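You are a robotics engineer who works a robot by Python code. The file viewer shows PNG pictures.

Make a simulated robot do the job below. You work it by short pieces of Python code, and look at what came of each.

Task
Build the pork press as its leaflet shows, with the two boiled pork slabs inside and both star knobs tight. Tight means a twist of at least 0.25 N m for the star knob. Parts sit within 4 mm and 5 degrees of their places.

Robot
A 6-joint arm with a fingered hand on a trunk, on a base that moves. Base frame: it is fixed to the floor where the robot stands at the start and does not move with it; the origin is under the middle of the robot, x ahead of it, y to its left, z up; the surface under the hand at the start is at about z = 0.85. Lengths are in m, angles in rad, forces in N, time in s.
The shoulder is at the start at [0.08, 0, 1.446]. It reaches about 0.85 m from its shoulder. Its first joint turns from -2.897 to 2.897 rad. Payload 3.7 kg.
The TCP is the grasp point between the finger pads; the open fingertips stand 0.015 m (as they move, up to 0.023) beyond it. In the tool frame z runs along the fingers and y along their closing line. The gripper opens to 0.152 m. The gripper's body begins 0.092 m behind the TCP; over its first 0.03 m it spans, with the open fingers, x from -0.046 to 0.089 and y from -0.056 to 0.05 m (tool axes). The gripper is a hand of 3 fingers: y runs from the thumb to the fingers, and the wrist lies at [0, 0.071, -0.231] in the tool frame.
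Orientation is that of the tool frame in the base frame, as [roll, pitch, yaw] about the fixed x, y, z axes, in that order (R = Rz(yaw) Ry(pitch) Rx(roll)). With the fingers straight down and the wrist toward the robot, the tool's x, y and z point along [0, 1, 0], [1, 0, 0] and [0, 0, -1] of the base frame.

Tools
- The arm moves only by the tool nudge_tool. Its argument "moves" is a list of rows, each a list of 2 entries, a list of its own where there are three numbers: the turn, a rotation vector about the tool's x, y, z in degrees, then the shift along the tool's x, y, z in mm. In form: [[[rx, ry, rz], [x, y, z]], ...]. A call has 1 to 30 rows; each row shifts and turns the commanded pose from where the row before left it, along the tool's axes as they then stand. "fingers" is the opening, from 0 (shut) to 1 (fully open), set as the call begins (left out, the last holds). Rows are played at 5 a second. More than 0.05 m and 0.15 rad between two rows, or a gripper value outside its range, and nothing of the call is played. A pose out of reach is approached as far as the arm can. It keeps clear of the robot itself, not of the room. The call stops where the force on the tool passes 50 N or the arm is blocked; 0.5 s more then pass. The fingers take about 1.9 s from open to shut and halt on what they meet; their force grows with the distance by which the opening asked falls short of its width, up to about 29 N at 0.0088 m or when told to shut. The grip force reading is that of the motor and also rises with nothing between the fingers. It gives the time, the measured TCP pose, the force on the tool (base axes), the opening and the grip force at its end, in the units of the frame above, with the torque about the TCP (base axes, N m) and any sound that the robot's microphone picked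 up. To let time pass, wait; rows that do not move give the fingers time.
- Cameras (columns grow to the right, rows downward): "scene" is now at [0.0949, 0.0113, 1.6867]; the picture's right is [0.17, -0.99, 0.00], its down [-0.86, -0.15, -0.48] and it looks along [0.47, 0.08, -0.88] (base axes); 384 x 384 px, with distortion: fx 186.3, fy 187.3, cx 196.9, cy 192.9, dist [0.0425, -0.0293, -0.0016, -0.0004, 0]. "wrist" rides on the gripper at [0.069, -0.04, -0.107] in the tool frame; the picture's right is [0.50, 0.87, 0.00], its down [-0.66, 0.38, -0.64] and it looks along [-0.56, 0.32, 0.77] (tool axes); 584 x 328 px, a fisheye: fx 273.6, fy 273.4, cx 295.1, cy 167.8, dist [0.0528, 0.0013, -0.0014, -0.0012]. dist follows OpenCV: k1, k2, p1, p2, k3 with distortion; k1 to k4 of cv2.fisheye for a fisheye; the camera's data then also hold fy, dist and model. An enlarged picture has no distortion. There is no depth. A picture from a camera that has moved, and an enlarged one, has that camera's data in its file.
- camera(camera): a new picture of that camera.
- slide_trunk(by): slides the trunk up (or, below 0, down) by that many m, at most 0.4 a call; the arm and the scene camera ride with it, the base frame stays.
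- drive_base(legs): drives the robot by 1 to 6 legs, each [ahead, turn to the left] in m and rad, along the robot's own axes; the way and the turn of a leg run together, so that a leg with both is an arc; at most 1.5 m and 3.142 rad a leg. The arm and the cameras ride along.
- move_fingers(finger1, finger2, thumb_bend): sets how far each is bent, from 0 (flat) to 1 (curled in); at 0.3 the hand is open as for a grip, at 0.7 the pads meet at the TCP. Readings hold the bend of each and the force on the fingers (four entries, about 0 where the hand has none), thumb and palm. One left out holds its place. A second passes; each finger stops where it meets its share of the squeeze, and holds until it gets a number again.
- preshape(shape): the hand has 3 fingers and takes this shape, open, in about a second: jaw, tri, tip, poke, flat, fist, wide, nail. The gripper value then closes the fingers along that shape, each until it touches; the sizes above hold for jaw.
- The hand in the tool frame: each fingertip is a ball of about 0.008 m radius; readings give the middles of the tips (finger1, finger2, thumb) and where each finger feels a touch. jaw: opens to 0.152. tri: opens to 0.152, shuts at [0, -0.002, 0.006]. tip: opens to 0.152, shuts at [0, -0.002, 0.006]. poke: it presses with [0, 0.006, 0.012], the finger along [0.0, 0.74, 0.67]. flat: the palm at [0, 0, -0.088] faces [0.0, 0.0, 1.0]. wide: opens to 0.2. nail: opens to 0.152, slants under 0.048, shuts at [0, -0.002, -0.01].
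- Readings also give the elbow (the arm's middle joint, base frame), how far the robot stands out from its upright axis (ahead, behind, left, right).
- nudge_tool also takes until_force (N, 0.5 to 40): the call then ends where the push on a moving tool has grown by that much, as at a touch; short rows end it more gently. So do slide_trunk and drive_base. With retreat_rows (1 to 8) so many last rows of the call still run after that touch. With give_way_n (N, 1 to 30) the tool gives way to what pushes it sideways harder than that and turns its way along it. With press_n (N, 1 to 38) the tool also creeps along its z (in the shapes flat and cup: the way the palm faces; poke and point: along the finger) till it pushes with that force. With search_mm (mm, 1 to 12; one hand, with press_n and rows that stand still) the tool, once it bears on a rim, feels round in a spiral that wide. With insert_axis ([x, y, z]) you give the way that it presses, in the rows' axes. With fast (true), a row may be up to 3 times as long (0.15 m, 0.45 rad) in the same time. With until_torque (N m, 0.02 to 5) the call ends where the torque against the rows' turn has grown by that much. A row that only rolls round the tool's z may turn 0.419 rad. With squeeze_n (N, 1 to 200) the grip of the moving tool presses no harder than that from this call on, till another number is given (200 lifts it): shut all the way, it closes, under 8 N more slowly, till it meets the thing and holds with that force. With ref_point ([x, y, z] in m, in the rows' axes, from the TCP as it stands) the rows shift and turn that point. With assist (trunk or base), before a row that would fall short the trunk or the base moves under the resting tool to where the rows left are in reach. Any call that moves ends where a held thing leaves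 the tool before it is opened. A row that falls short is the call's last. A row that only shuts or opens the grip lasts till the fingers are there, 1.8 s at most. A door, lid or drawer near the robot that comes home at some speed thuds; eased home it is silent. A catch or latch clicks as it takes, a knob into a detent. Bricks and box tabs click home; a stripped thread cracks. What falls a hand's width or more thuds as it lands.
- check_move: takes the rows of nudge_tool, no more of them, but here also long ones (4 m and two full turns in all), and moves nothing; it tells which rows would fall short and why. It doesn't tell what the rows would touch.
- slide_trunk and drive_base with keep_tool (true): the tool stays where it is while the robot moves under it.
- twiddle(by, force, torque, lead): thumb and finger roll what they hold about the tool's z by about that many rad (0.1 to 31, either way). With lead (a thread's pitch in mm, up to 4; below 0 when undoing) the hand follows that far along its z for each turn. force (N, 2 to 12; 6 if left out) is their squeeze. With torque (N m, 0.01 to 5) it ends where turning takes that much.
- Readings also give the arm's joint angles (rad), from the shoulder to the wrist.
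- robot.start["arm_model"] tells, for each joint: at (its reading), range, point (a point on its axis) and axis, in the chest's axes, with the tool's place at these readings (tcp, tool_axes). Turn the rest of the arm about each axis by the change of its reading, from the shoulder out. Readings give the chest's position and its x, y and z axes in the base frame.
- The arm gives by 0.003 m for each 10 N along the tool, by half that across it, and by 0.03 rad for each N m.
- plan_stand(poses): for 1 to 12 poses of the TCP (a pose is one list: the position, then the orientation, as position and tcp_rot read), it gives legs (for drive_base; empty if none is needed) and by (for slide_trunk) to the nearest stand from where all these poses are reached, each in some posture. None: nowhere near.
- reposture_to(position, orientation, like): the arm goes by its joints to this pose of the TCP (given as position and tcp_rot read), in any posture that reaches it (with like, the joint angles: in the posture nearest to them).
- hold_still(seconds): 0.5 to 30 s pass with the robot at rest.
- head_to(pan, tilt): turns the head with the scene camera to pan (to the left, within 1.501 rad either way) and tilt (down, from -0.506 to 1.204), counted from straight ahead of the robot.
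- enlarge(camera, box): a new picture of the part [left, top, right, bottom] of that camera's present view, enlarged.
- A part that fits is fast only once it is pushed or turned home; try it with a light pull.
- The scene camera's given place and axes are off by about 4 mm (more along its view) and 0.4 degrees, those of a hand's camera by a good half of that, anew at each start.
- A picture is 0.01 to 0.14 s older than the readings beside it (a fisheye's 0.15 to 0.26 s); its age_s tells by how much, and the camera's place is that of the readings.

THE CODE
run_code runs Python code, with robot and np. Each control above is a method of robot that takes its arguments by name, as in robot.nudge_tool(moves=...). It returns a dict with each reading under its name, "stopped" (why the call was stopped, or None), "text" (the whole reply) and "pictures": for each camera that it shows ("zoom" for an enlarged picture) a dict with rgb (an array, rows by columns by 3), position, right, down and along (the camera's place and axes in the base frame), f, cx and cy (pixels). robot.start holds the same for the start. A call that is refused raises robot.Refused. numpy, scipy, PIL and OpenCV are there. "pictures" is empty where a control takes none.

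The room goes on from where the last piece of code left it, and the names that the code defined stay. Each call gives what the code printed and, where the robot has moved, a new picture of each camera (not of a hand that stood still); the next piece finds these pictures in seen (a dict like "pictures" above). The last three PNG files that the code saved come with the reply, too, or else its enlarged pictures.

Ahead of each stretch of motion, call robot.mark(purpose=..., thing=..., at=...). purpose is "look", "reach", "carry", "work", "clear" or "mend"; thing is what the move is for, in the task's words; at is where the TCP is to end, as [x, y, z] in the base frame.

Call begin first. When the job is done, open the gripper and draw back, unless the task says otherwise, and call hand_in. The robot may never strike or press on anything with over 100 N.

Request:
begin()

```text
The code runs in /workdir/runs/start0.
clock: 0.0
position: [0.5365, -0.0289, 0.922]
tcp_rot: [3.141, 0.0, 1.571]
ft_force: [0.1, -0.1, -0.5]
ft_torque: [-0.02, -0.01, -0.04]
finger_gap: 0.1518
grasp_force: 0.0
shape: jaw
bend: [0.3, 0.3, 0.3]
finger forces: [0.0, 0.0, 0.0, 0.1, 0.0, 0.0]
fingertips: [[0.0733, 0.0422, 0.0063], [-0.073, 0.0418, 0.0054], [-0.0002, -0.0843, 0.0062]]
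joint angles: [0.056, 0.876, 0.0, 0.436, -0.038, -2.011, -0.059]
elbow: [0.3637, -0.0145, 1.2545]
trunk travel left (down, up): [-0.806, 0.034]
robot x, y, heading: [-0.0008, -0.0031, -0.001]
stands out: [0.66, 0.268, 0.304, 0.304]
chest position: [0.0004, 0.0003, 1.4463]
chest axes: [[1.0, 0.0, 0.0], [0.0, 1.0, 0.0], [0.0, 0.0, 1.0]]
head pan, tilt: [0.173, 1.068]
at 0 s; pictures: scene, wrist
```

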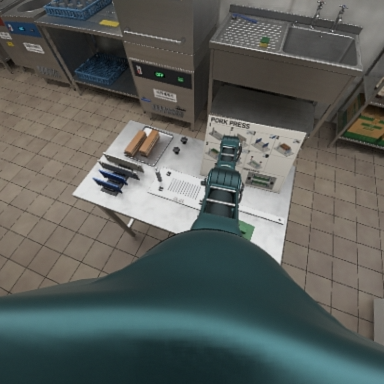

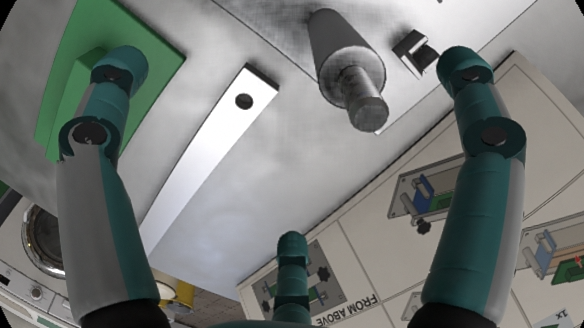

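```python
print(robot.start.keys())
print(robot.start['arm_model'])
for k,v in robot.start['pictures'].items():
    print(k,{a:b for a,b in v.items() if a!='rgb'})
r=robot.enlarge(camera='scene',box=[200,105,310,215])
print(r['text'])
r=robot.enlarge(camera='scene',box=[85,110,205,230])
r=robot.enlarge(camera='scene',box=[180,160,300,280])
```

```text
dict_keys(['stopped', 'text', 'clock', 'position', 'tcp_rot', 'ft_force', 'ft_torque', 'finger_gap', 'grasp_force', 'shape', 'bend', 'finger forces', 'fingertips', 'joint angles', 'elbow', 'trunk travel left (down, up)', 'robot x, y, heading', 'stands out', 'chest position', 'chest axes', 'head pan, tilt', 'pictures', 'arm_model'])
{'at': [0.05515, 0.87598, 0.0, 0.43703, -0.03927, -2.0101, -0.05899], 'range': [[-2.86234, 2.86234], [-1.15192, 2.16421], [0.0, 0.0], [0.03491, 2.56563], [-2.86234, 2.86234], [-2.00713, 0.95993], [-3.00197, 3.00197]], 'point': [[0.0799, 0.0, 0.0983], [0.0799, 0.0, 0.0001], [0.1585, -0.0043, -0.0655], [0.3641, -0.0157, -0.1915], [0.436, -0.0196, -0.2468], [0.6079, -0.0291, -0.2922], [0.5629, -0.0291, -0.3458]], 'axis': [[0.0, 0.0, -1.0], [-0.0551, -0.9985, 0.0], [0.0, 0.0, 0.0], [-0.0551, -0.9985, 0.0], [0.9655, -0.0533, -0.255], [-0.0451, -0.9983, 0.0379], [-0.6428, 0.0, -0.7661]], 'slides': [False, False, False, False, False, False, False], 'tcp': [0.5372, -0.0291, -0.5227], 'tool_axes': [[0.0, 1.0, 0.0], [1.0, 0.0, 0.0], [0.0, 0.0, -1.0]]}
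scene {'position': array([0.0949, 0.0113, 1.6867]), 'right': array([ 0.1717, -0.9852,  0.    ]), 'down': array([-0.8633, -0.1504, -0.4817]), 'along': array([ 0.4746,  0.0827, -0.8763]), 'f': 186.3, 'cx': 196.9, 'cy': 192.9, 'fy': 187.3, 'dist': array([ 0.0425, -0.0293, -0.0016, -0.0004,  0.    ]), 'model': 'radial', 'age_s': 0.04}
wrist {'position': array([0.497 , 0.0399, 1.0304]), 'right': array([0.8658, 0.5004, 0.    ]), 'down': array([ 0.3827, -0.6623,  0.6442]), 'along': array([ 0.3223, -0.5578, -0.7649]), 'f': 273.6, 'cx': 295.1, 'cy': 167.8, 'fy': 273.4, 'dist': array([ 0.0528,  0.0013, -0.0014, -0.0012]), 'model': 'fisheye', 'age_s': 0.223}
3.53 times; it has an f, cx and cy of its own
at 0 s; pictures: 002_zoom.png, 003_zoom.png, 004_zoom.png
```

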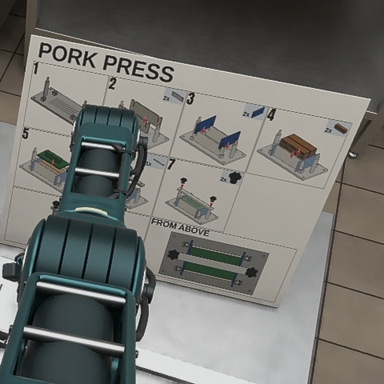

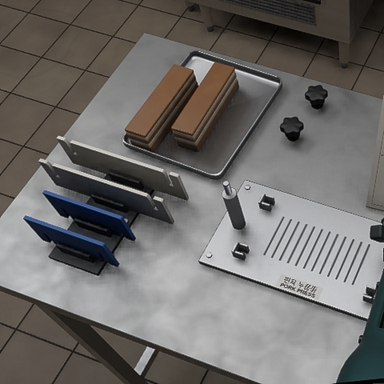

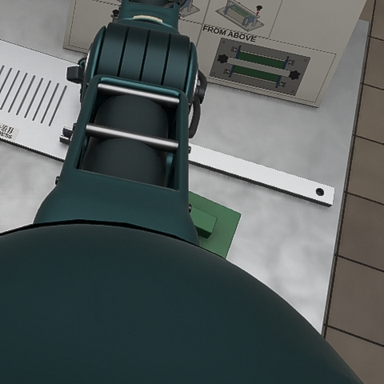

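```python
from PIL import Image
def zoom(cam,box,name=None,scale=2):
    r=robot.enlarge(camera=cam,box=list(box))
    p=r['pictures']['zoom']
    if name:
        im=Image.fromarray(p['rgb']); im=im.resize((im.width*scale,im.height*scale),Image.LANCZOS); im.save(name)
    return p
z1=zoom('scene',[205,112,261,168],'a.png')
z2=zoom('scene',[248,122,304,178],'b.png')
z3=zoom('scene',[236,148,292,204],'c.png')
print({a:b for a,b in z1.items() if a!='rgb'}, z1['rgb'].shape)
```

```text
{'position': array([0.0949, 0.0113, 1.6867]), 'right': array([ 0.1717, -0.9852,  0.    ]), 'down': array([-0.8633, -0.1504, -0.4817]), 'along': array([ 0.4746,  0.0827, -0.8763]), 'f': 1284.2, 'cx': -55.9, 'cy': 551.5, 'age_s': 0.04} (384, 384, 3)
at 0 s; pictures: a.png, b.png, c.png
```

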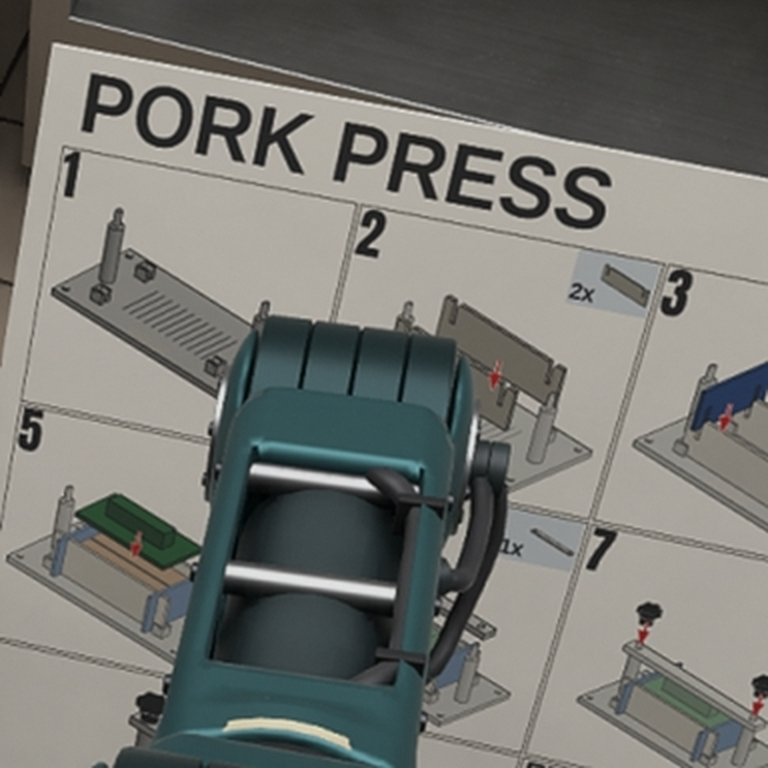

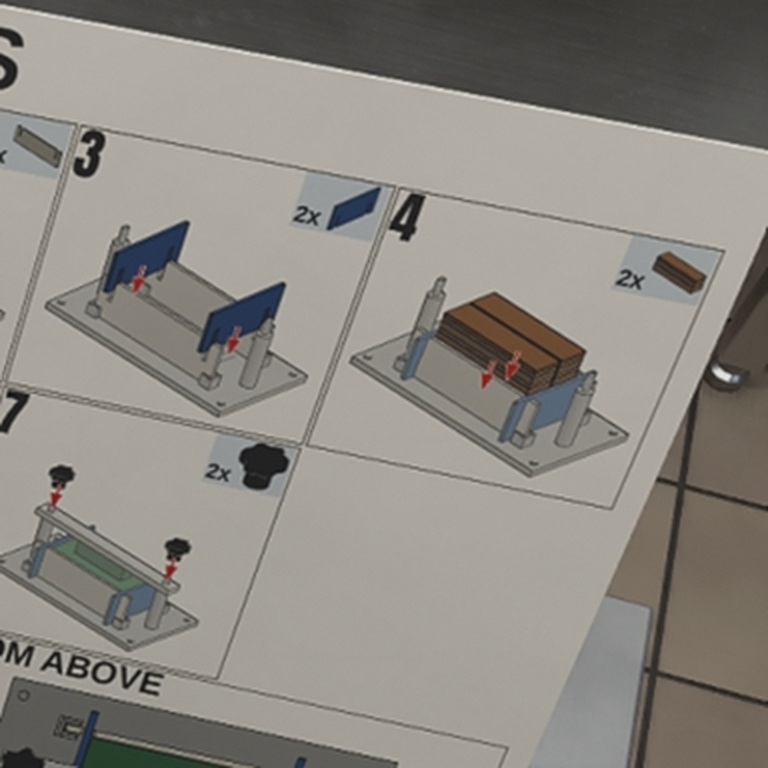

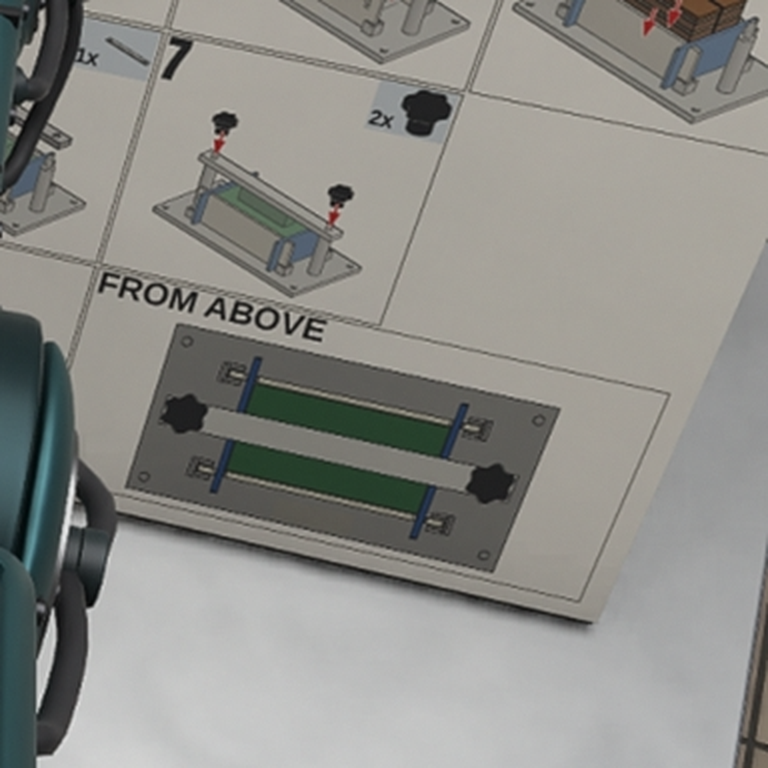

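```python
Z={}
Z['walls']=zoom('scene',[88,146,150,208],'a.png',3)
Z['base']=zoom('scene',[146,158,210,222],'b.png',3)
Z['tray']=zoom('scene',[122,116,192,186],'c.png',3)
for k in Z: print(k,{a:b for a,b in Z[k].items() if a in('f','cx','cy')})
```

```text
walls {'f': 1167.2, 'cx': 675.3, 'cy': 290.1}
base {'f': 1121.3, 'cx': 304.9, 'cy': 208.9}
tray {'f': 1028.3, 'cx': 410.6, 'cy': 420.1}
at 0 s; pictures: a.png, b.png, c.png
```

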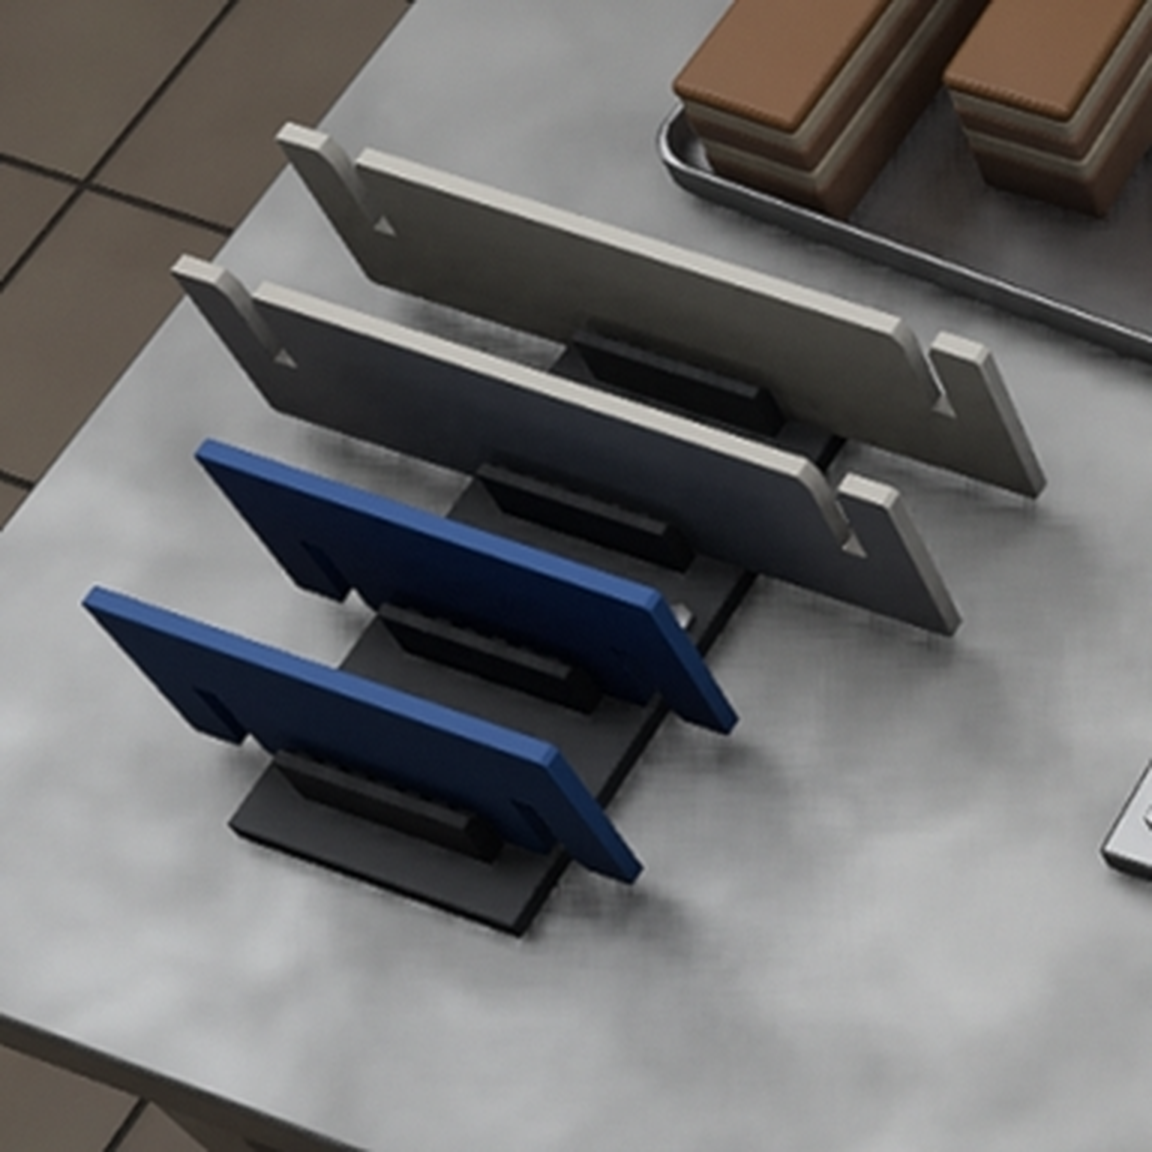

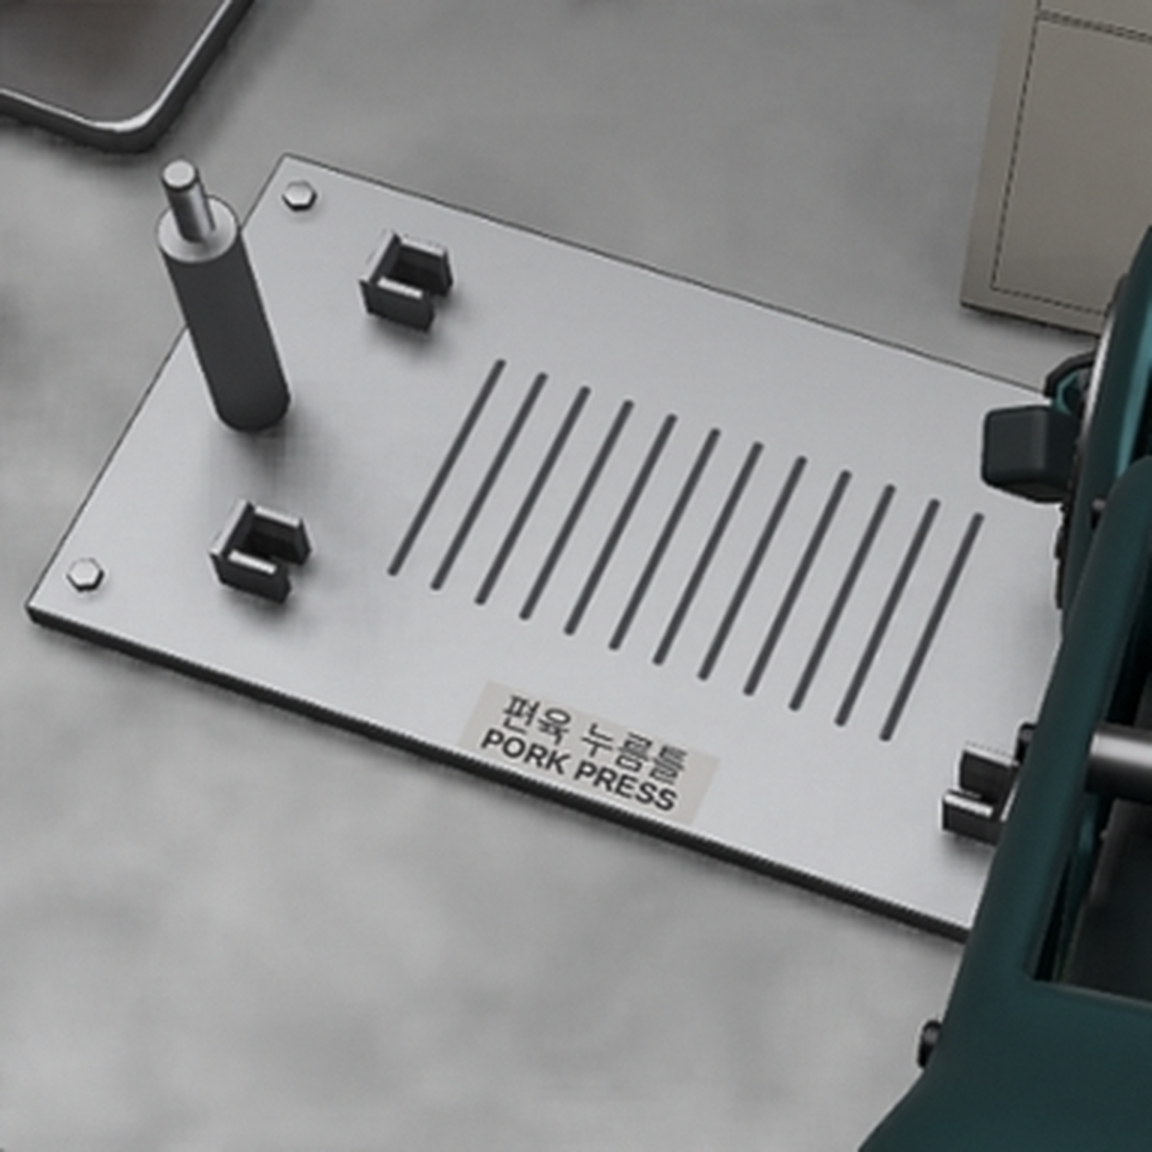

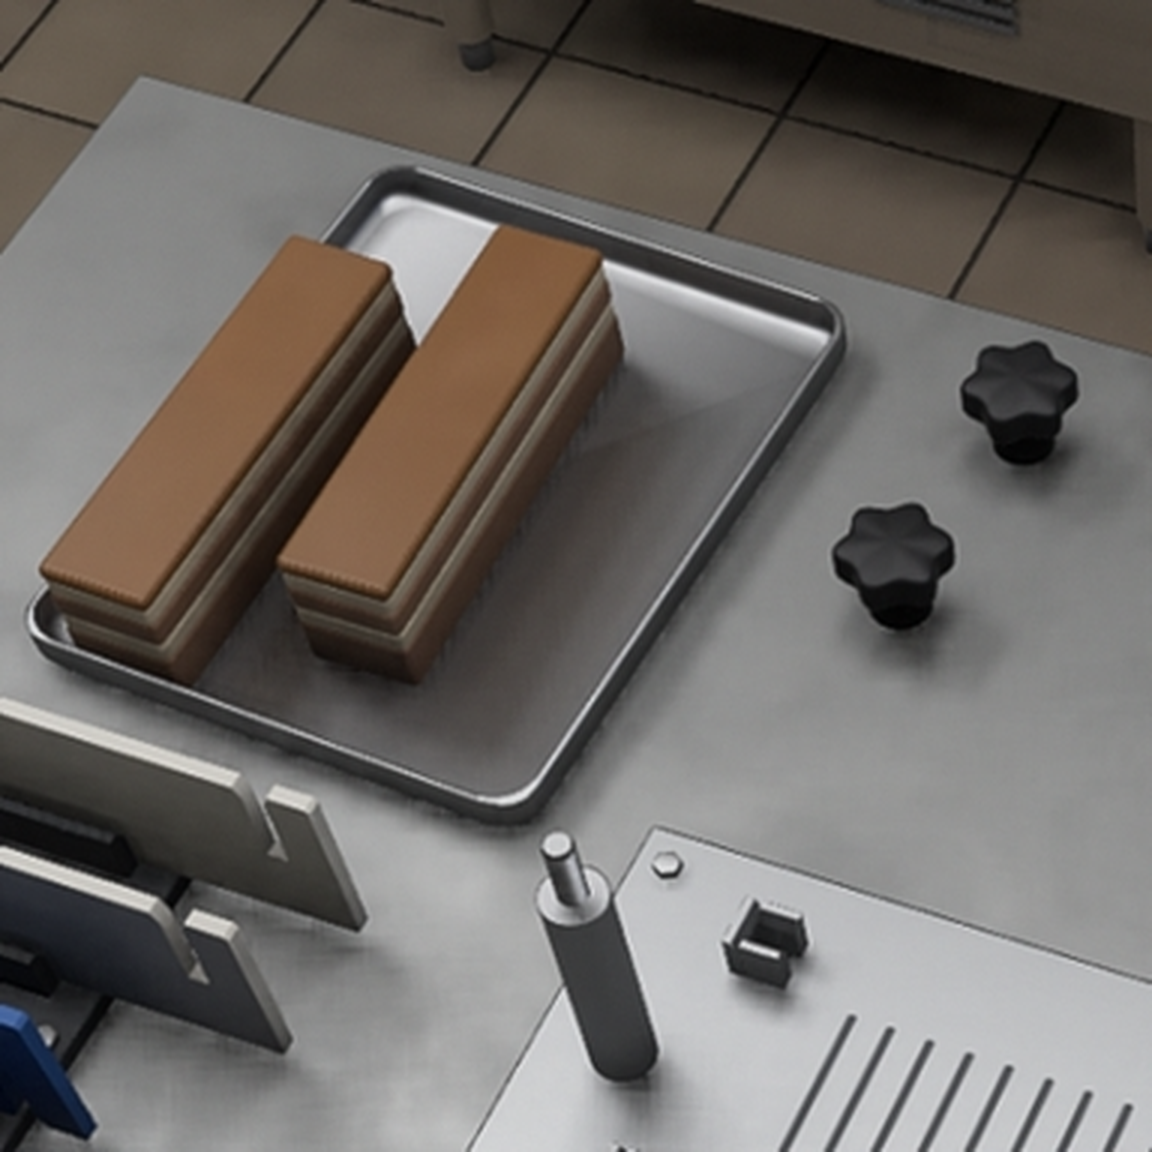

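```python
import cv2
from scipy.spatial.transform import Rotation as Rot
np.set_printoptions(precision=4,suppress=True,linewidth=160)
def camR(p): return np.array([p['right'],p['down'],p['along']]).T
def ray(p,u,v,s=1):
    # (u,v) in a picture upscaled by s
    u=(u+0.5)/s-0.5; v=(v+0.5)/s-0.5
    f=p['f']; fy=p.get('fy',f)
    K=np.array([[f,0,p['cx']],[0,fy,p['cy']],[0,0,1.]])
    if 'dist' in p and p.get('model')=='fisheye':
        xd=np.array([(u-p['cx'])/f,(v-p['cy'])/fy]); td=np.linalg.norm(xd); k=p['dist']; t=td
        for i in range(20): t=td/(1+k[0]*t**2+k[1]*t**4+k[2]*t**6+k[3]*t**8)
        d=np.r_[np.sin(t)*xd/max(td,1e-9),np.cos(t)]
    elif 'dist' in p:
        x=cv2.undistortPoints(np.array([[[u,v]]],float),K,np.array(p['dist'],float))[0,0]; d=np.r_[x,1]
    else: d=np.array([(u-p['cx'])/f,(v-p['cy'])/fy,1])
    d=camR(p)@d
    return np.array(p['position'],float),d/np.linalg.norm(d)
def onz(p,u,v,z,s=1):
    o,d=ray(p,u,v,s); return o+d*(z-o[2])/d[2]
def proj(p,X,s=1):
    X=np.atleast_2d(X); c=(X-p['position'])@camR(p)
    f=p['f']; fy=p.get('fy',f)
    if 'dist' in p and p.get('model')=='fisheye':
        r=np.hypot(c[:,0],c[:,1]); t=np.arctan2(r,c[:,2]); k=p['dist']
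        td=t*(1+k[0]*t**2+k[1]*t**4+k[2]*t**6+k[3]*t**8)
        x=c[:,:2]/np.maximum(r,1e-9)[:,None]*td[:,None]
    else:
        x=c[:,:2]/c[:,2:3]
        if 'dist' in p:
            k1,k2,p1,p2,k3=p['dist']; r2=(x**2).sum(1); a,b=x[:,0],x[:,1]
            g=1+k1*r2+k2*r2**2+k3*r2**3
            x=np.c_[a*g+2*p1*a*b+p2*(r2+2*a*a), b*g+p1*(r2+2*b*b)+2*p2*a*b]
    uv=np.c_[x[:,0]*f+p['cx'],x[:,1]*fy+p['cy']]
    return (uv+0.5)*s-0.5
def tri(*rays):
    A=np.zeros((3,3));b=np.zeros(3)
    for o,d in rays:
        M=np.eye(3)-np.outer(d,d);A+=M;b+=M@o
    X=np.linalg.solve(A,b)
    return X,[float(np.linalg.norm(np.cross(X-o,d))) for o,d in rays]
W0=robot.start['pictures']['wrist']; S0=robot.start['pictures']['scene']
Z['w0a']=zoom('wrist',[280,0,500,150],'a.png',2)
Z['w0b']=zoom('wrist',[20,0,300,200],'b.png',2)
Z['right']=zoom('scene',[226,186,296,256],'c.png',3)
for k in Z: print(k,{a:b for a,b in Z[k].items() if a!='rgb'},Z[k]['rgb'].shape)
```

```text
walls {'position': array([0.0949, 0.0113, 1.6867]), 'right': array([ 0.1717, -0.9852,  0.    ]), 'down': array([-0.8633, -0.1504, -0.4817]), 'along': array([ 0.4746,  0.0827, -0.8763]), 'f': 1167.2, 'cx': 675.3, 'cy': 290.1, 'age_s': 0.04} (384, 384, 3)
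base {'position': array([0.0949, 0.0113, 1.6867]), 'right': array([ 0.1717, -0.9852,  0.    ]), 'down': array([-0.8633, -0.1504, -0.4817]), 'along': array([ 0.4746,  0.0827, -0.8763]), 'f': 1121.3, 'cx': 304.9, 'cy': 208.9, 'age_s': 0.04} (384, 384, 3)
tray {'position': array([0.0949, 0.0113, 1.6867]), 'right': array([ 0.1717, -0.9852,  0.    ]), 'down': array([-0.8633, -0.1504, -0.4817]), 'along': array([ 0.4746,  0.0827, -0.8763]), 'f': 1028.3, 'cx': 410.6, 'cy': 420.1, 'age_s': 0.04} (384, 384, 3)
w0a {'position': array([0.497 , 0.0399, 1.0304]), 'right': array([0.8658, 0.5004, 0.    ]), 'down': array([ 0.3827, -0.6623,  0.6442]), 'along': array([ 0.3223, -0.5578, -0.7649]), 'f': 534.7, 'cx': 32.8, 'cy': 535.0, 'age_s': 0.223} (584, 584, 3)
w0b {'position': array([0.497 , 0.0399, 1.0304]), 'right': array([0.8658, 0.5004, 0.    ]), 'down': array([ 0.3827, -0.6623,  0.6442]), 'along': array([ 0.3223, -0.5578, -0.7649]), 'f': 336.0, 'cx': 577.0, 'cy': 439.8, 'age_s': 0.223} (584, 584, 3)
right {'position': array([0.0949, 0.0113, 1.6867]), 'right': array([ 0.1717, -0.9852,  0.    ]), 'down': array([-0.8633, -0.1504, -0.4817]), 'along': array([ 0.4746,  0.0827, -0.8763]), 'f': 1031.1, 'cx': -160.2, 'cy': 38.0, 'age_s': 0.04} (384, 384, 3)
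at 0 s; pictures: a.png, b.png, c.png
```

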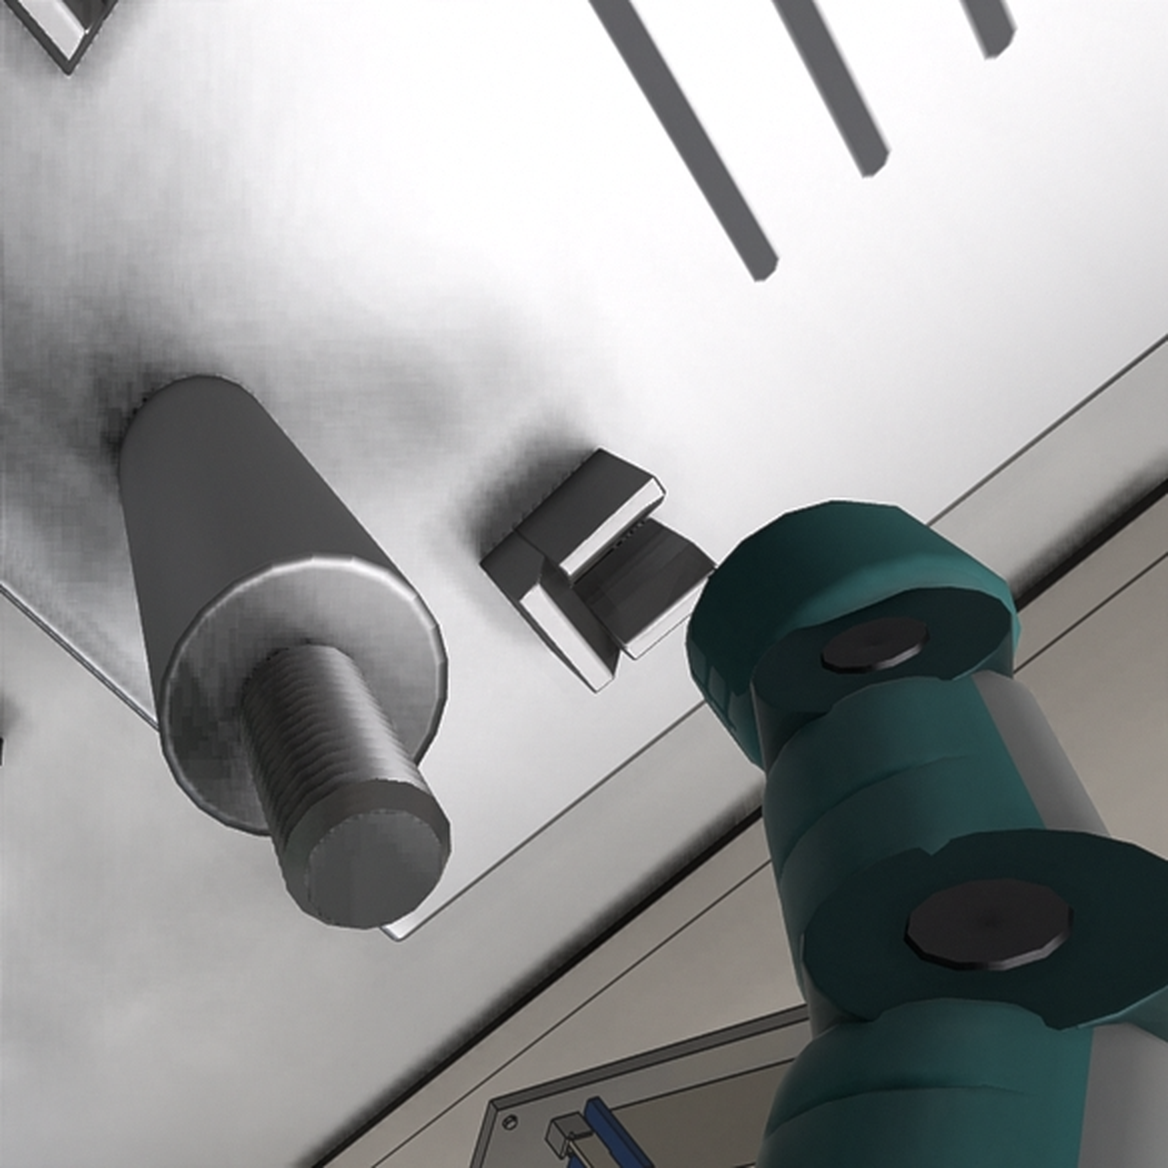

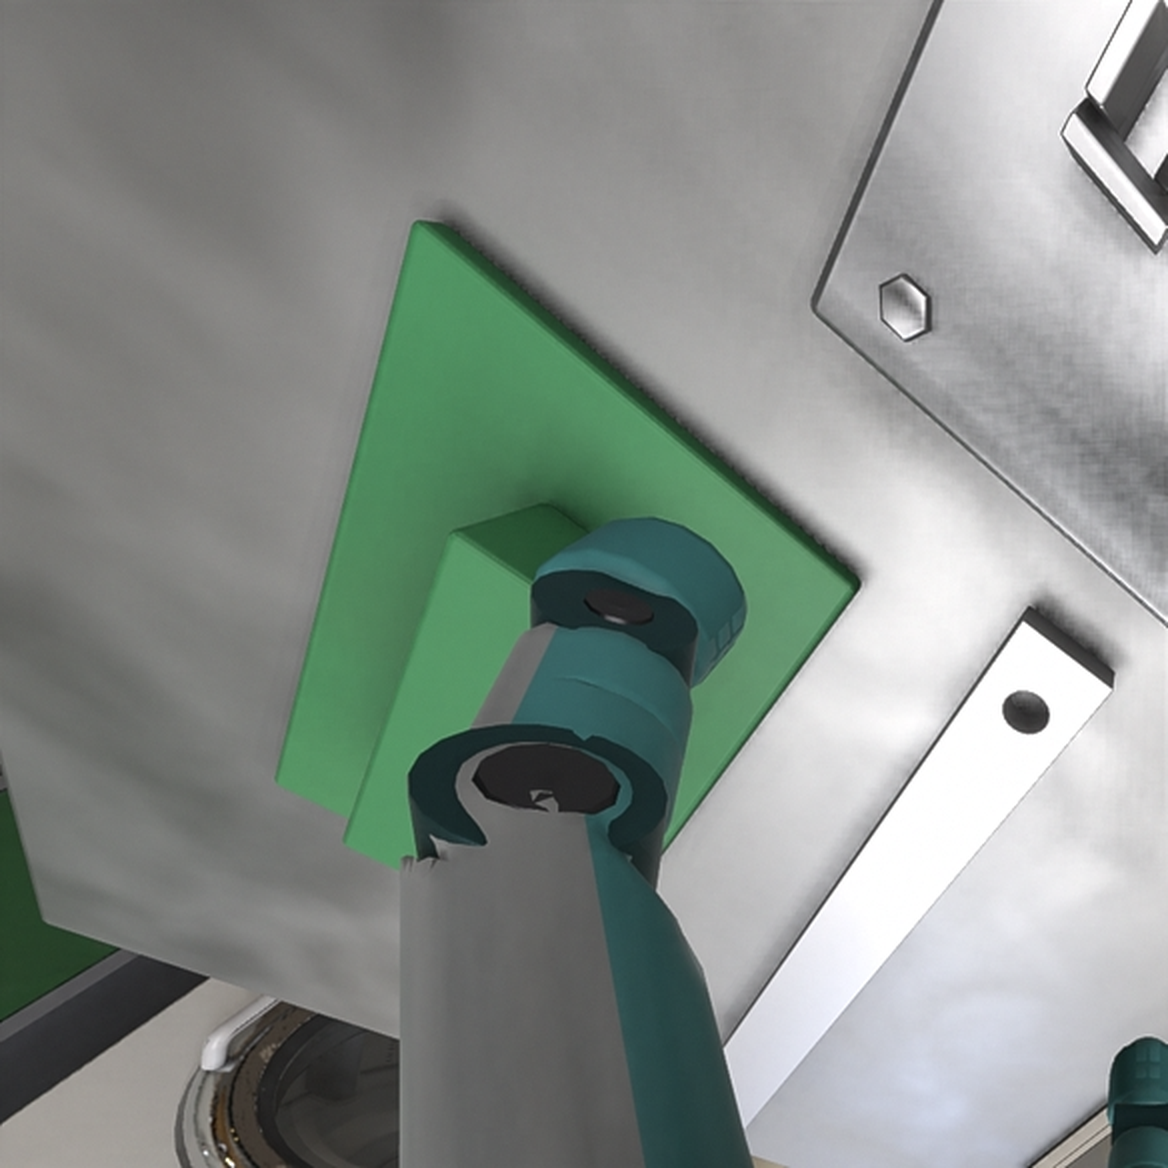

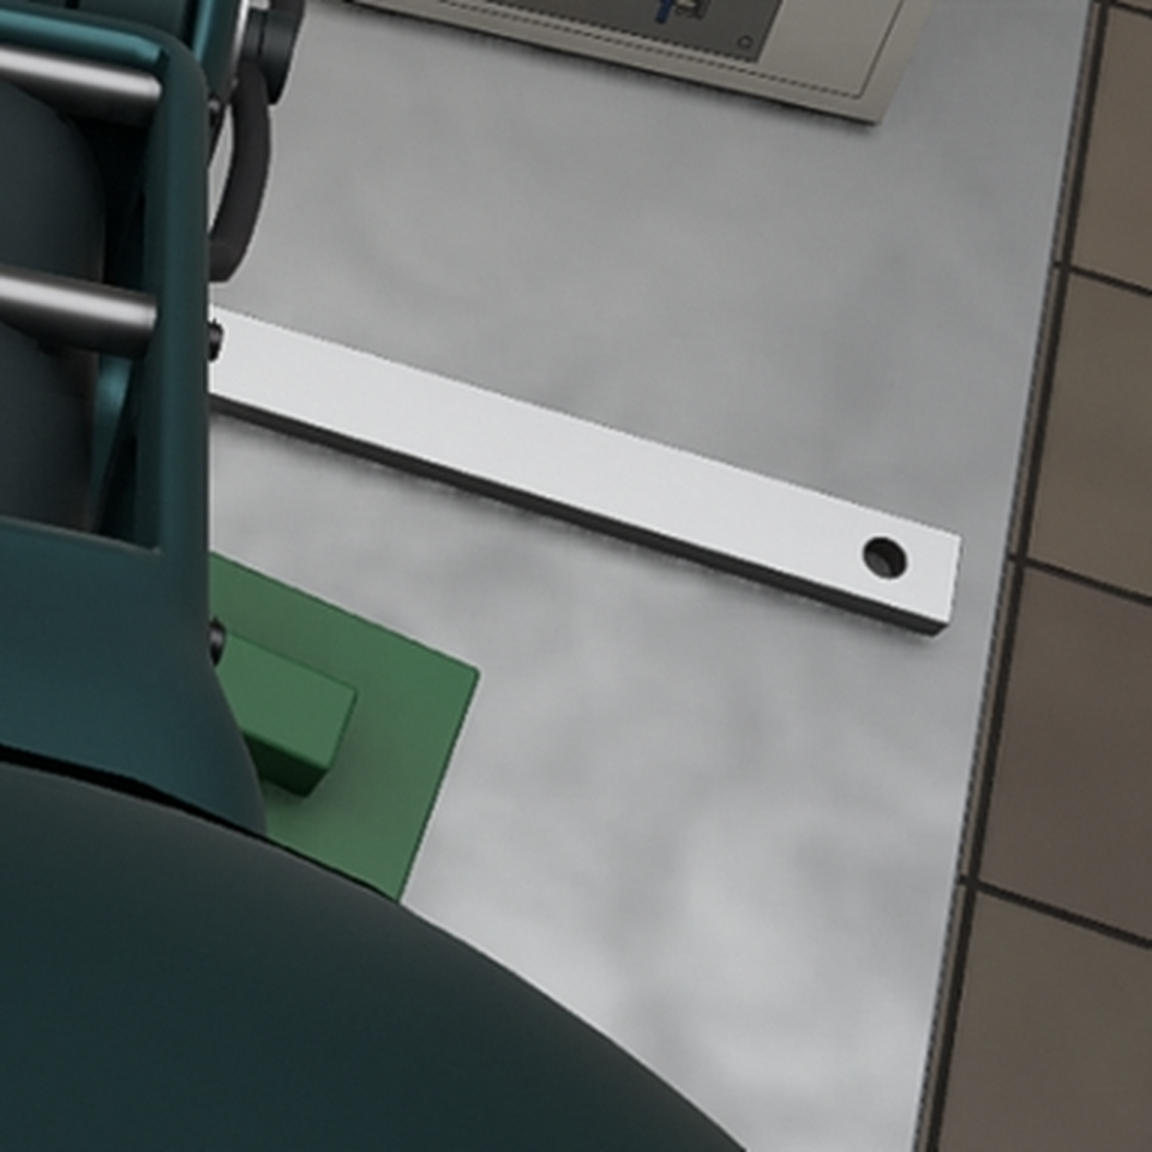

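```python
for a,b in [((765,270),(979,518)),((874,165),(934,504)),((998,46),(890,489))]:
    print(tri(ray(Z['w0a'],*a,2),ray(Z['base'],*b,3)))
print('handle',tri(ray(Z['w0b'],345,840,2),ray(Z['right'],326,768,3)))
```

```text
(array([0.5811, 0.0772, 0.8581]), [0.0010361288758662971, 0.0010361288758663346])
(array([0.5848, 0.0911, 0.8559]), [0.0008983289989730334, 0.0008983289989730513])
(array([0.5867, 0.1044, 0.8575]), [0.0007971862286241072, 0.0007971862286239527])
handle (array([ 0.3684, -0.1553,  0.8912]), [0.0008349630880341105, 0.0008349630880341902])
at 0 s; pictures: none, as the robot has not moved
```

```python
zp=0.858
B=Z['base']
for n,uv in dict(cornerFL=(285,154),cornerNL=(27,606),boltFL=(299,196),boltNL=(85,575),g0far=(500,364),g0near=(393,571),g11far=(979,518),g11near=(886,736),edgeN=(968,926),edgeF=(1050,400),postbase=(253,398)).items():
    print(n,onz(B,*uv,zp,3))
for z in (0.87,0.875,0.88):
    print(z,[onz(B,*uv,z,3) for uv in [(391,232),(362,283),(400,238),(443,250),(380,283),(424,293),(245,503),(212,551),(255,508),(300,520),(230,556),(278,568)]])
for z in (0.94,0.95,0.96,0.97,0.98): print(z,onz(B,199,230,z,3),onz(B,179,176,z,3), onz(Z['w0a'],305,695,z,2),onz(Z['w0a'],375,868,z,2))
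print('w0a post base', onz(Z['w0a'],190,450,zp,2), 'corner FR',onz(Z['w0a'],400,940,zp,2), 'corner NR',onz(Z['w0b'],815,308,zp,2))
Wl=Z['walls']
for n,uv in dict(w1Rbot=(1036,497),w2Rbot=(952,636),w1Lbot=(372,281),w2Lbot=(273,410),b1R=(728,734),b2R=(632,883)).items():
    print(n,onz(Wl,*uv,0.856,3))
for z in (0.92,0.93,0.94):
  print(z)
  for n,uv in dict(w1R=(977,361),w1L=(277,139),w2R=(886,505),w2L=(172,271),b1R=(648,609),b1L=(196,456),b2R=(545,765),b2L=(83,603)).items():
    print('  ',n,onz(Wl,*uv,z,3))
```

```text
cornerFL [0.673  0.3071 0.858 ]
cornerNL [0.5076 0.3377 0.858 ]
boltFL [0.6585 0.2989 0.858 ]
boltNL [0.5201 0.3245 0.858 ]
g0far [0.6098 0.225  0.858 ]
g0near [0.5363 0.2388 0.858 ]
g11far [0.5821 0.0778 0.858 ]
g11near [0.5087 0.0917 0.858 ]
edgeN [0.4562 0.06   0.858 ]
edgeF [0.6252 0.0639 0.858 ]
postbase [0.5859 0.2934 0.858 ]
0.87 [array([0.6423, 0.2645, 0.87  ]), array([0.6231, 0.2684, 0.87  ]), array([0.6407, 0.2613, 0.87  ]), array([0.6386, 0.2477, 0.87  ]), array([0.624 , 0.2631, 0.87  ]), array([0.6228, 0.2496, 0.87  ]), array([0.5443, 0.2822, 0.87  ]), array([0.5275, 0.2871, 0.87  ]), array([0.5432, 0.2789, 0.87  ]), array([0.5416, 0.2654, 0.87  ]), array([0.5268, 0.2817, 0.87  ]), array([0.5254, 0.2674, 0.87  ])]
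0.875 [array([0.6389, 0.2629, 0.875 ]), array([0.6198, 0.2668, 0.875 ]), array([0.6373, 0.2598, 0.875 ]), array([0.6353, 0.2463, 0.875 ]), array([0.6207, 0.2616, 0.875 ]), array([0.6195, 0.2481, 0.875 ]), array([0.5415, 0.2805, 0.875 ]), array([0.5249, 0.2854, 0.875 ]), array([0.5404, 0.2773, 0.875 ]), array([0.5388, 0.2638, 0.875 ]), array([0.5242, 0.28  , 0.875 ]), array([0.5227, 0.2659, 0.875 ])]
0.88 [array([0.6356, 0.2614, 0.88  ]), array([0.6166, 0.2652, 0.88  ]), array([0.634 , 0.2582, 0.88  ]), array([0.632 , 0.2448, 0.88  ]), array([0.6175, 0.2601, 0.88  ]), array([0.6163, 0.2466, 0.88  ]), array([0.5388, 0.2788, 0.88  ]), array([0.5222, 0.2837, 0.88  ]), array([0.5377, 0.2757, 0.88  ]), array([0.5361, 0.2623, 0.88  ]), array([0.5215, 0.2784, 0.88  ]), array([0.5201, 0.2643, 0.88  ])]
0.94 [0.5871 0.2942 0.94  ] [0.6036 0.3045 0.94  ] [0.5318 0.0204 0.94  ] [0.548  0.0106 0.94  ]
0.95 [0.5805 0.2904 0.95  ] [0.5968 0.3005 0.95  ] [0.5279 0.0226 0.95  ] [0.5423 0.0138 0.95  ]
0.96 [0.5739 0.2866 0.96  ] [0.59   0.2966 0.96  ] [0.5241 0.0247 0.96  ] [0.5367 0.0171 0.96  ]
0.97 [0.5673 0.2828 0.97  ] [0.5832 0.2927 0.97  ] [0.5202 0.0269 0.97  ] [0.531  0.0203 0.97  ]
0.98 [0.5607 0.279  0.98  ] [0.5763 0.2888 0.98  ] [0.5164 0.029  0.98  ] [0.5254 0.0235 0.98  ]
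w0a post base [0.5274 0.0224 0.858 ] corner FR [ 0.6086 -0.0257  0.858 ] corner NR [0.4391 0.0075 0.858 ]
w1Rbot [0.6169 0.3916 0.856 ]
w2Rbot [0.5673 0.4003 0.856 ]
w1Lbot [0.658  0.6107 0.856 ]
w2Lbot [0.6083 0.6204 0.856 ]
b1R [0.5258 0.4512 0.856 ]
b2R [0.4765 0.4604 0.856 ]
0.92
   w1R [0.617  0.3918 0.92  ]
   w1L [0.6577 0.6109 0.92  ]
   w2R [0.5674 0.4007 0.92  ]
   w2L [0.6084 0.6202 0.92  ]
   b1R [0.5253 0.4511 0.92  ]
   b1L [0.5509 0.5875 0.92  ]
   b2R [0.4759 0.4599 0.92  ]
   b2L [0.5018 0.5969 0.92  ]
0.93
   w1R [0.6102 0.3868 0.93  ]
   w1L [0.6504 0.6031 0.93  ]
   w2R [0.5612 0.3956 0.93  ]
   w2L [0.6017 0.6123 0.93  ]
   b1R [0.5197 0.4453 0.93  ]
   b1L [0.545 0.58  0.93 ]
   b2R [0.4709 0.4541 0.93  ]
   b2L [0.4964 0.5893 0.93  ]
0.94
   w1R [0.6034 0.3818 0.94  ]
   w1L [0.6431 0.5952 0.94  ]
   w2R [0.5551 0.3905 0.94  ]
   w2L [0.5951 0.6043 0.94  ]
   b1R [0.5141 0.4396 0.94  ]
   b1L [0.539  0.5725 0.94  ]
   b2R [0.4659 0.4482 0.94  ]
   b2L [0.4911 0.5817 0.94  ]
at 0 s; pictures: none, as the robot has not moved
```

```python
for n,uv in dict(NL=(73,195),FL=(130.5,120.5),edgeN=(150,225),R1=(281,262),R2=(296,160)).items(): print(n,onz(S0,*uv,0.85))
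print('edgeN2',onz(Wl,0,1013,0.85,3),onz(Wl,365,1150,0.85,3),'NR',onz(Z['w0b'],45,920,0.85,2))
T=Z['tray']
for z in (0.90,0.91):
  print(z)
  for n,uvs in dict(p1=[(40,573),(148,604),(389,266),(293,236)],p2=[(279,563),(388,596),(602,251),(500,225)]).items():
    print(n,[onz(T,*uv,z,3)[:2] for uv in uvs])
print('pork bottoms',onz(T,417,684,0.853,3),onz(T,315,656,0.853,3),onz(T,623,355,0.853,3))
for z in (0.88,0.885,0.89): print('knobs',z,onz(T,893,543,z,3),onz(T,1019,380,z,3))
print('knob bottoms',onz(T,902,607,0.85,3),onz(T,1024,443,0.85,3))
R_=Z['right']
print('bar',[onz(R_,*uv,0.86,3) for uv in [(885,557),(961,537),(948,623),(212,305),(212,394)]],[onz(Z['w0b'],*uv,0.86,2) for uv in [(1026,711),(1023,620),(1113,685)]])
print('lid',[onz(R_,*uv,0.858,3) for uv in [(479,673),(400,900)]],[onz(Z['w0b'],*uv,0.858,2) for uv in [(415,222),(857,587),(277,780)]])
print('leaflet',onz(B,962,303,0.85,3),onz(R_,877,123,0.85,3))
AM=robot.start['arm_model']
q0=np.array(AM['at']); PT=np.array(AM['point']); AX=np.array(AM['axis']); RNG=np.array(AM['range'])
def fk(q,full=False):
    R=np.eye(3); t=np.zeros(3); pts=[]; axs=[]
    for i in range(7):
        pts.append(R@PT[i]+t); axs.append(R@AX[i])
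        if i==2: continue
        Ri=Rot.from_rotvec(AX[i]/np.linalg.norm(AX[i])*(q[i]-q0[i])).as_matrix()
        t=t+R@(PT[i]-Ri@PT[i]); R=R@Ri
    p=R@np.array(AM['tcp'])+t; Rt=R@np.array(AM['tool_axes']).T
    return (p,Rt,np.array(pts),np.array(axs)) if full else (p,Rt)
print(fk(np.zeros(7),True))
```

```text
NL [0.4287 0.7013 0.85  ]
FL [0.9939 0.6004 0.85  ]
edgeN [0.3427 0.2768 0.85  ]
R1 [ 0.282 -0.317  0.85 ]
R2 [ 0.8491 -0.4214  0.85  ]
edgeN2 [0.4127 0.6155 0.85  ] [0.3917 0.5037 0.85  ] NR [ 0.2278 -0.3135  0.85  ]
0.9
p1 [array([0.7097, 0.5201]), array([0.7031, 0.4803]), array([0.8655, 0.4486]), array([0.8739, 0.4867])]
p2 [array([0.7275, 0.4433]), array([0.72  , 0.4034]), array([0.8856, 0.3763]), array([0.8919, 0.4157])]
0.91
p1 [array([0.7019, 0.5136]), array([0.6954, 0.4743]), array([0.8557, 0.443 ]), array([0.864 , 0.4807])]
p2 [array([0.7194, 0.4378]), array([0.7121, 0.3984]), array([0.8756, 0.3717]), array([0.8817, 0.4105])]
pork bottoms [0.7214 0.4051 0.853 ] [0.7272 0.4435 0.853 ] [0.8826 0.3762 0.853 ]
knobs 0.88 [0.7882 0.2501 0.88  ] [0.8695 0.2231 0.88  ]
knobs 0.885 [0.7839 0.2487 0.885 ] [0.8647 0.2218 0.885 ]
knobs 0.89 [0.7796 0.2472 0.89  ] [0.8599 0.2205 0.89  ]
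knob bottoms [0.7859 0.2493 0.85  ] [0.8684 0.2229 0.85  ]
bar [array([ 0.4684, -0.3153,  0.86  ]), array([ 0.4782, -0.3368,  0.86  ]), array([ 0.4515, -0.3319,  0.86  ]), array([ 0.5147, -0.1227,  0.86  ]), array([ 0.486 , -0.1245,  0.86  ])] [array([ 0.5081, -0.0496,  0.86  ]), array([ 0.4978, -0.0272,  0.86  ]), array([ 0.5252, -0.0311,  0.86  ])]
lid [array([ 0.415 , -0.2036,  0.858 ]), array([ 0.3475, -0.1842,  0.858 ])] [array([ 0.3728, -0.0169,  0.858 ]), array([ 0.4594, -0.0409,  0.858 ]), array([ 0.3237, -0.1829,  0.858 ])]
leaflet [0.6598 0.0957 0.85  ] [ 0.6171 -0.3222  0.85  ]
(array([ 0.1738,  0.    , -0.825 ]), array([[ 0.0001,  0.766 ,  0.6428],
       [ 1.    , -0.0001, -0.    ],
       [ 0.    ,  0.6428, -0.766 ]]), array([[ 0.0799,  0.    ,  0.0983],
       [ 0.0799,  0.    ,  0.0001],
       [ 0.0799,  0.    , -0.1024],
       [ 0.115 , -0.    , -0.3412],
       [ 0.0798,  0.0001, -0.4249],
       [ 0.0798,  0.    , -0.603 ],
       [ 0.0798,  0.    , -0.673 ]]), array([[ 0.    ,  0.    , -1.    ],
       [ 0.    , -1.    ,  0.    ],
       [ 0.    ,  0.    ,  0.    ],
       [ 0.    , -1.    ,  0.    ],
       [-0.0001, -0.    , -1.    ],
       [-0.    , -1.    ,  0.    ],
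       [ 0.    ,  0.    , -1.0001]]))
at 0 s; pictures: none, as the robot has not moved
```

```python
Z['legs']=zoom('scene',[70,170,190,290],'a.png',2)
Z['legsR']=zoom('scene',[250,200,384,334],'b.png',2)
th=np.radians(-10.6); U=np.array([np.cos(th),np.sin(th),0]); V=np.array([-np.sin(th),np.cos(th),0]); EZ=np.array([0,0,1.])
def uv(p): return np.array([p[0]*U[0]+p[1]*U[1],p[0]*V[0]+p[1]*V[1]]+list(p[2:]))
def xyz(u,v,z): return U*u+V*v+EZ*z
def Rdown(psi):
    # tool z down, tool y along heading psi (deg, base frame)
    a=np.radians(psi); y=np.array([np.cos(a),np.sin(a),0]); z=-EZ; return np.c_[np.cross(y,z),y,z]
def rpy(R): return Rot.from_matrix(R).as_euler('xyz')
def pose(p,R): return list(map(float,p))+list(map(float,rpy(R)))
for name,ps in dict(w=[pose(xyz(.534,.61,.91),Rdown(-10.6)),pose(xyz(.56,.258,.91),Rdown(-10.6))],
                    w180=[pose(xyz(.534,.61,.91),Rdown(169.4)),pose(xyz(.56,.258,.91),Rdown(169.4))],
                    k=[pose(xyz(.812,.379,.87),Rdown(169.4))],k2=[pose(xyz(.812,.379,.87),Rdown(-10.6))],
                    p=[pose(xyz(.685,.621,.89),Rdown(79.4))],p2=[pose(xyz(.685,.621,.89),Rdown(-100.6))]).items():
    try:
        r=robot.plan_stand(poses=ps); print(name,r['text'])
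    except Exception as e: print(name,e)
```

```text
w legs: None
by: None
w180 legs: [[0.0, 0.927], [0.375, 0.0], [0.0, -0.927]]
by: 0.0
k legs: [[0.0, 0.244], [0.3092, 0.0], [0.0, -0.244]]
by: -0.2
k2 legs: [[0.0, -0.133], [1.135, 0.0], [0.0, 0.133]]
by: -0.2
p legs: [[0.0, 1.077], [1.1074, 0.0], [0.0, -1.077]]
by: -0.2
p2 legs: [[0.0, 0.785], [0.4243, 0.0], [0.0, -0.785]]
by: -0.1
at 0 s; pictures: scene, wrist, a.png, b.png
```

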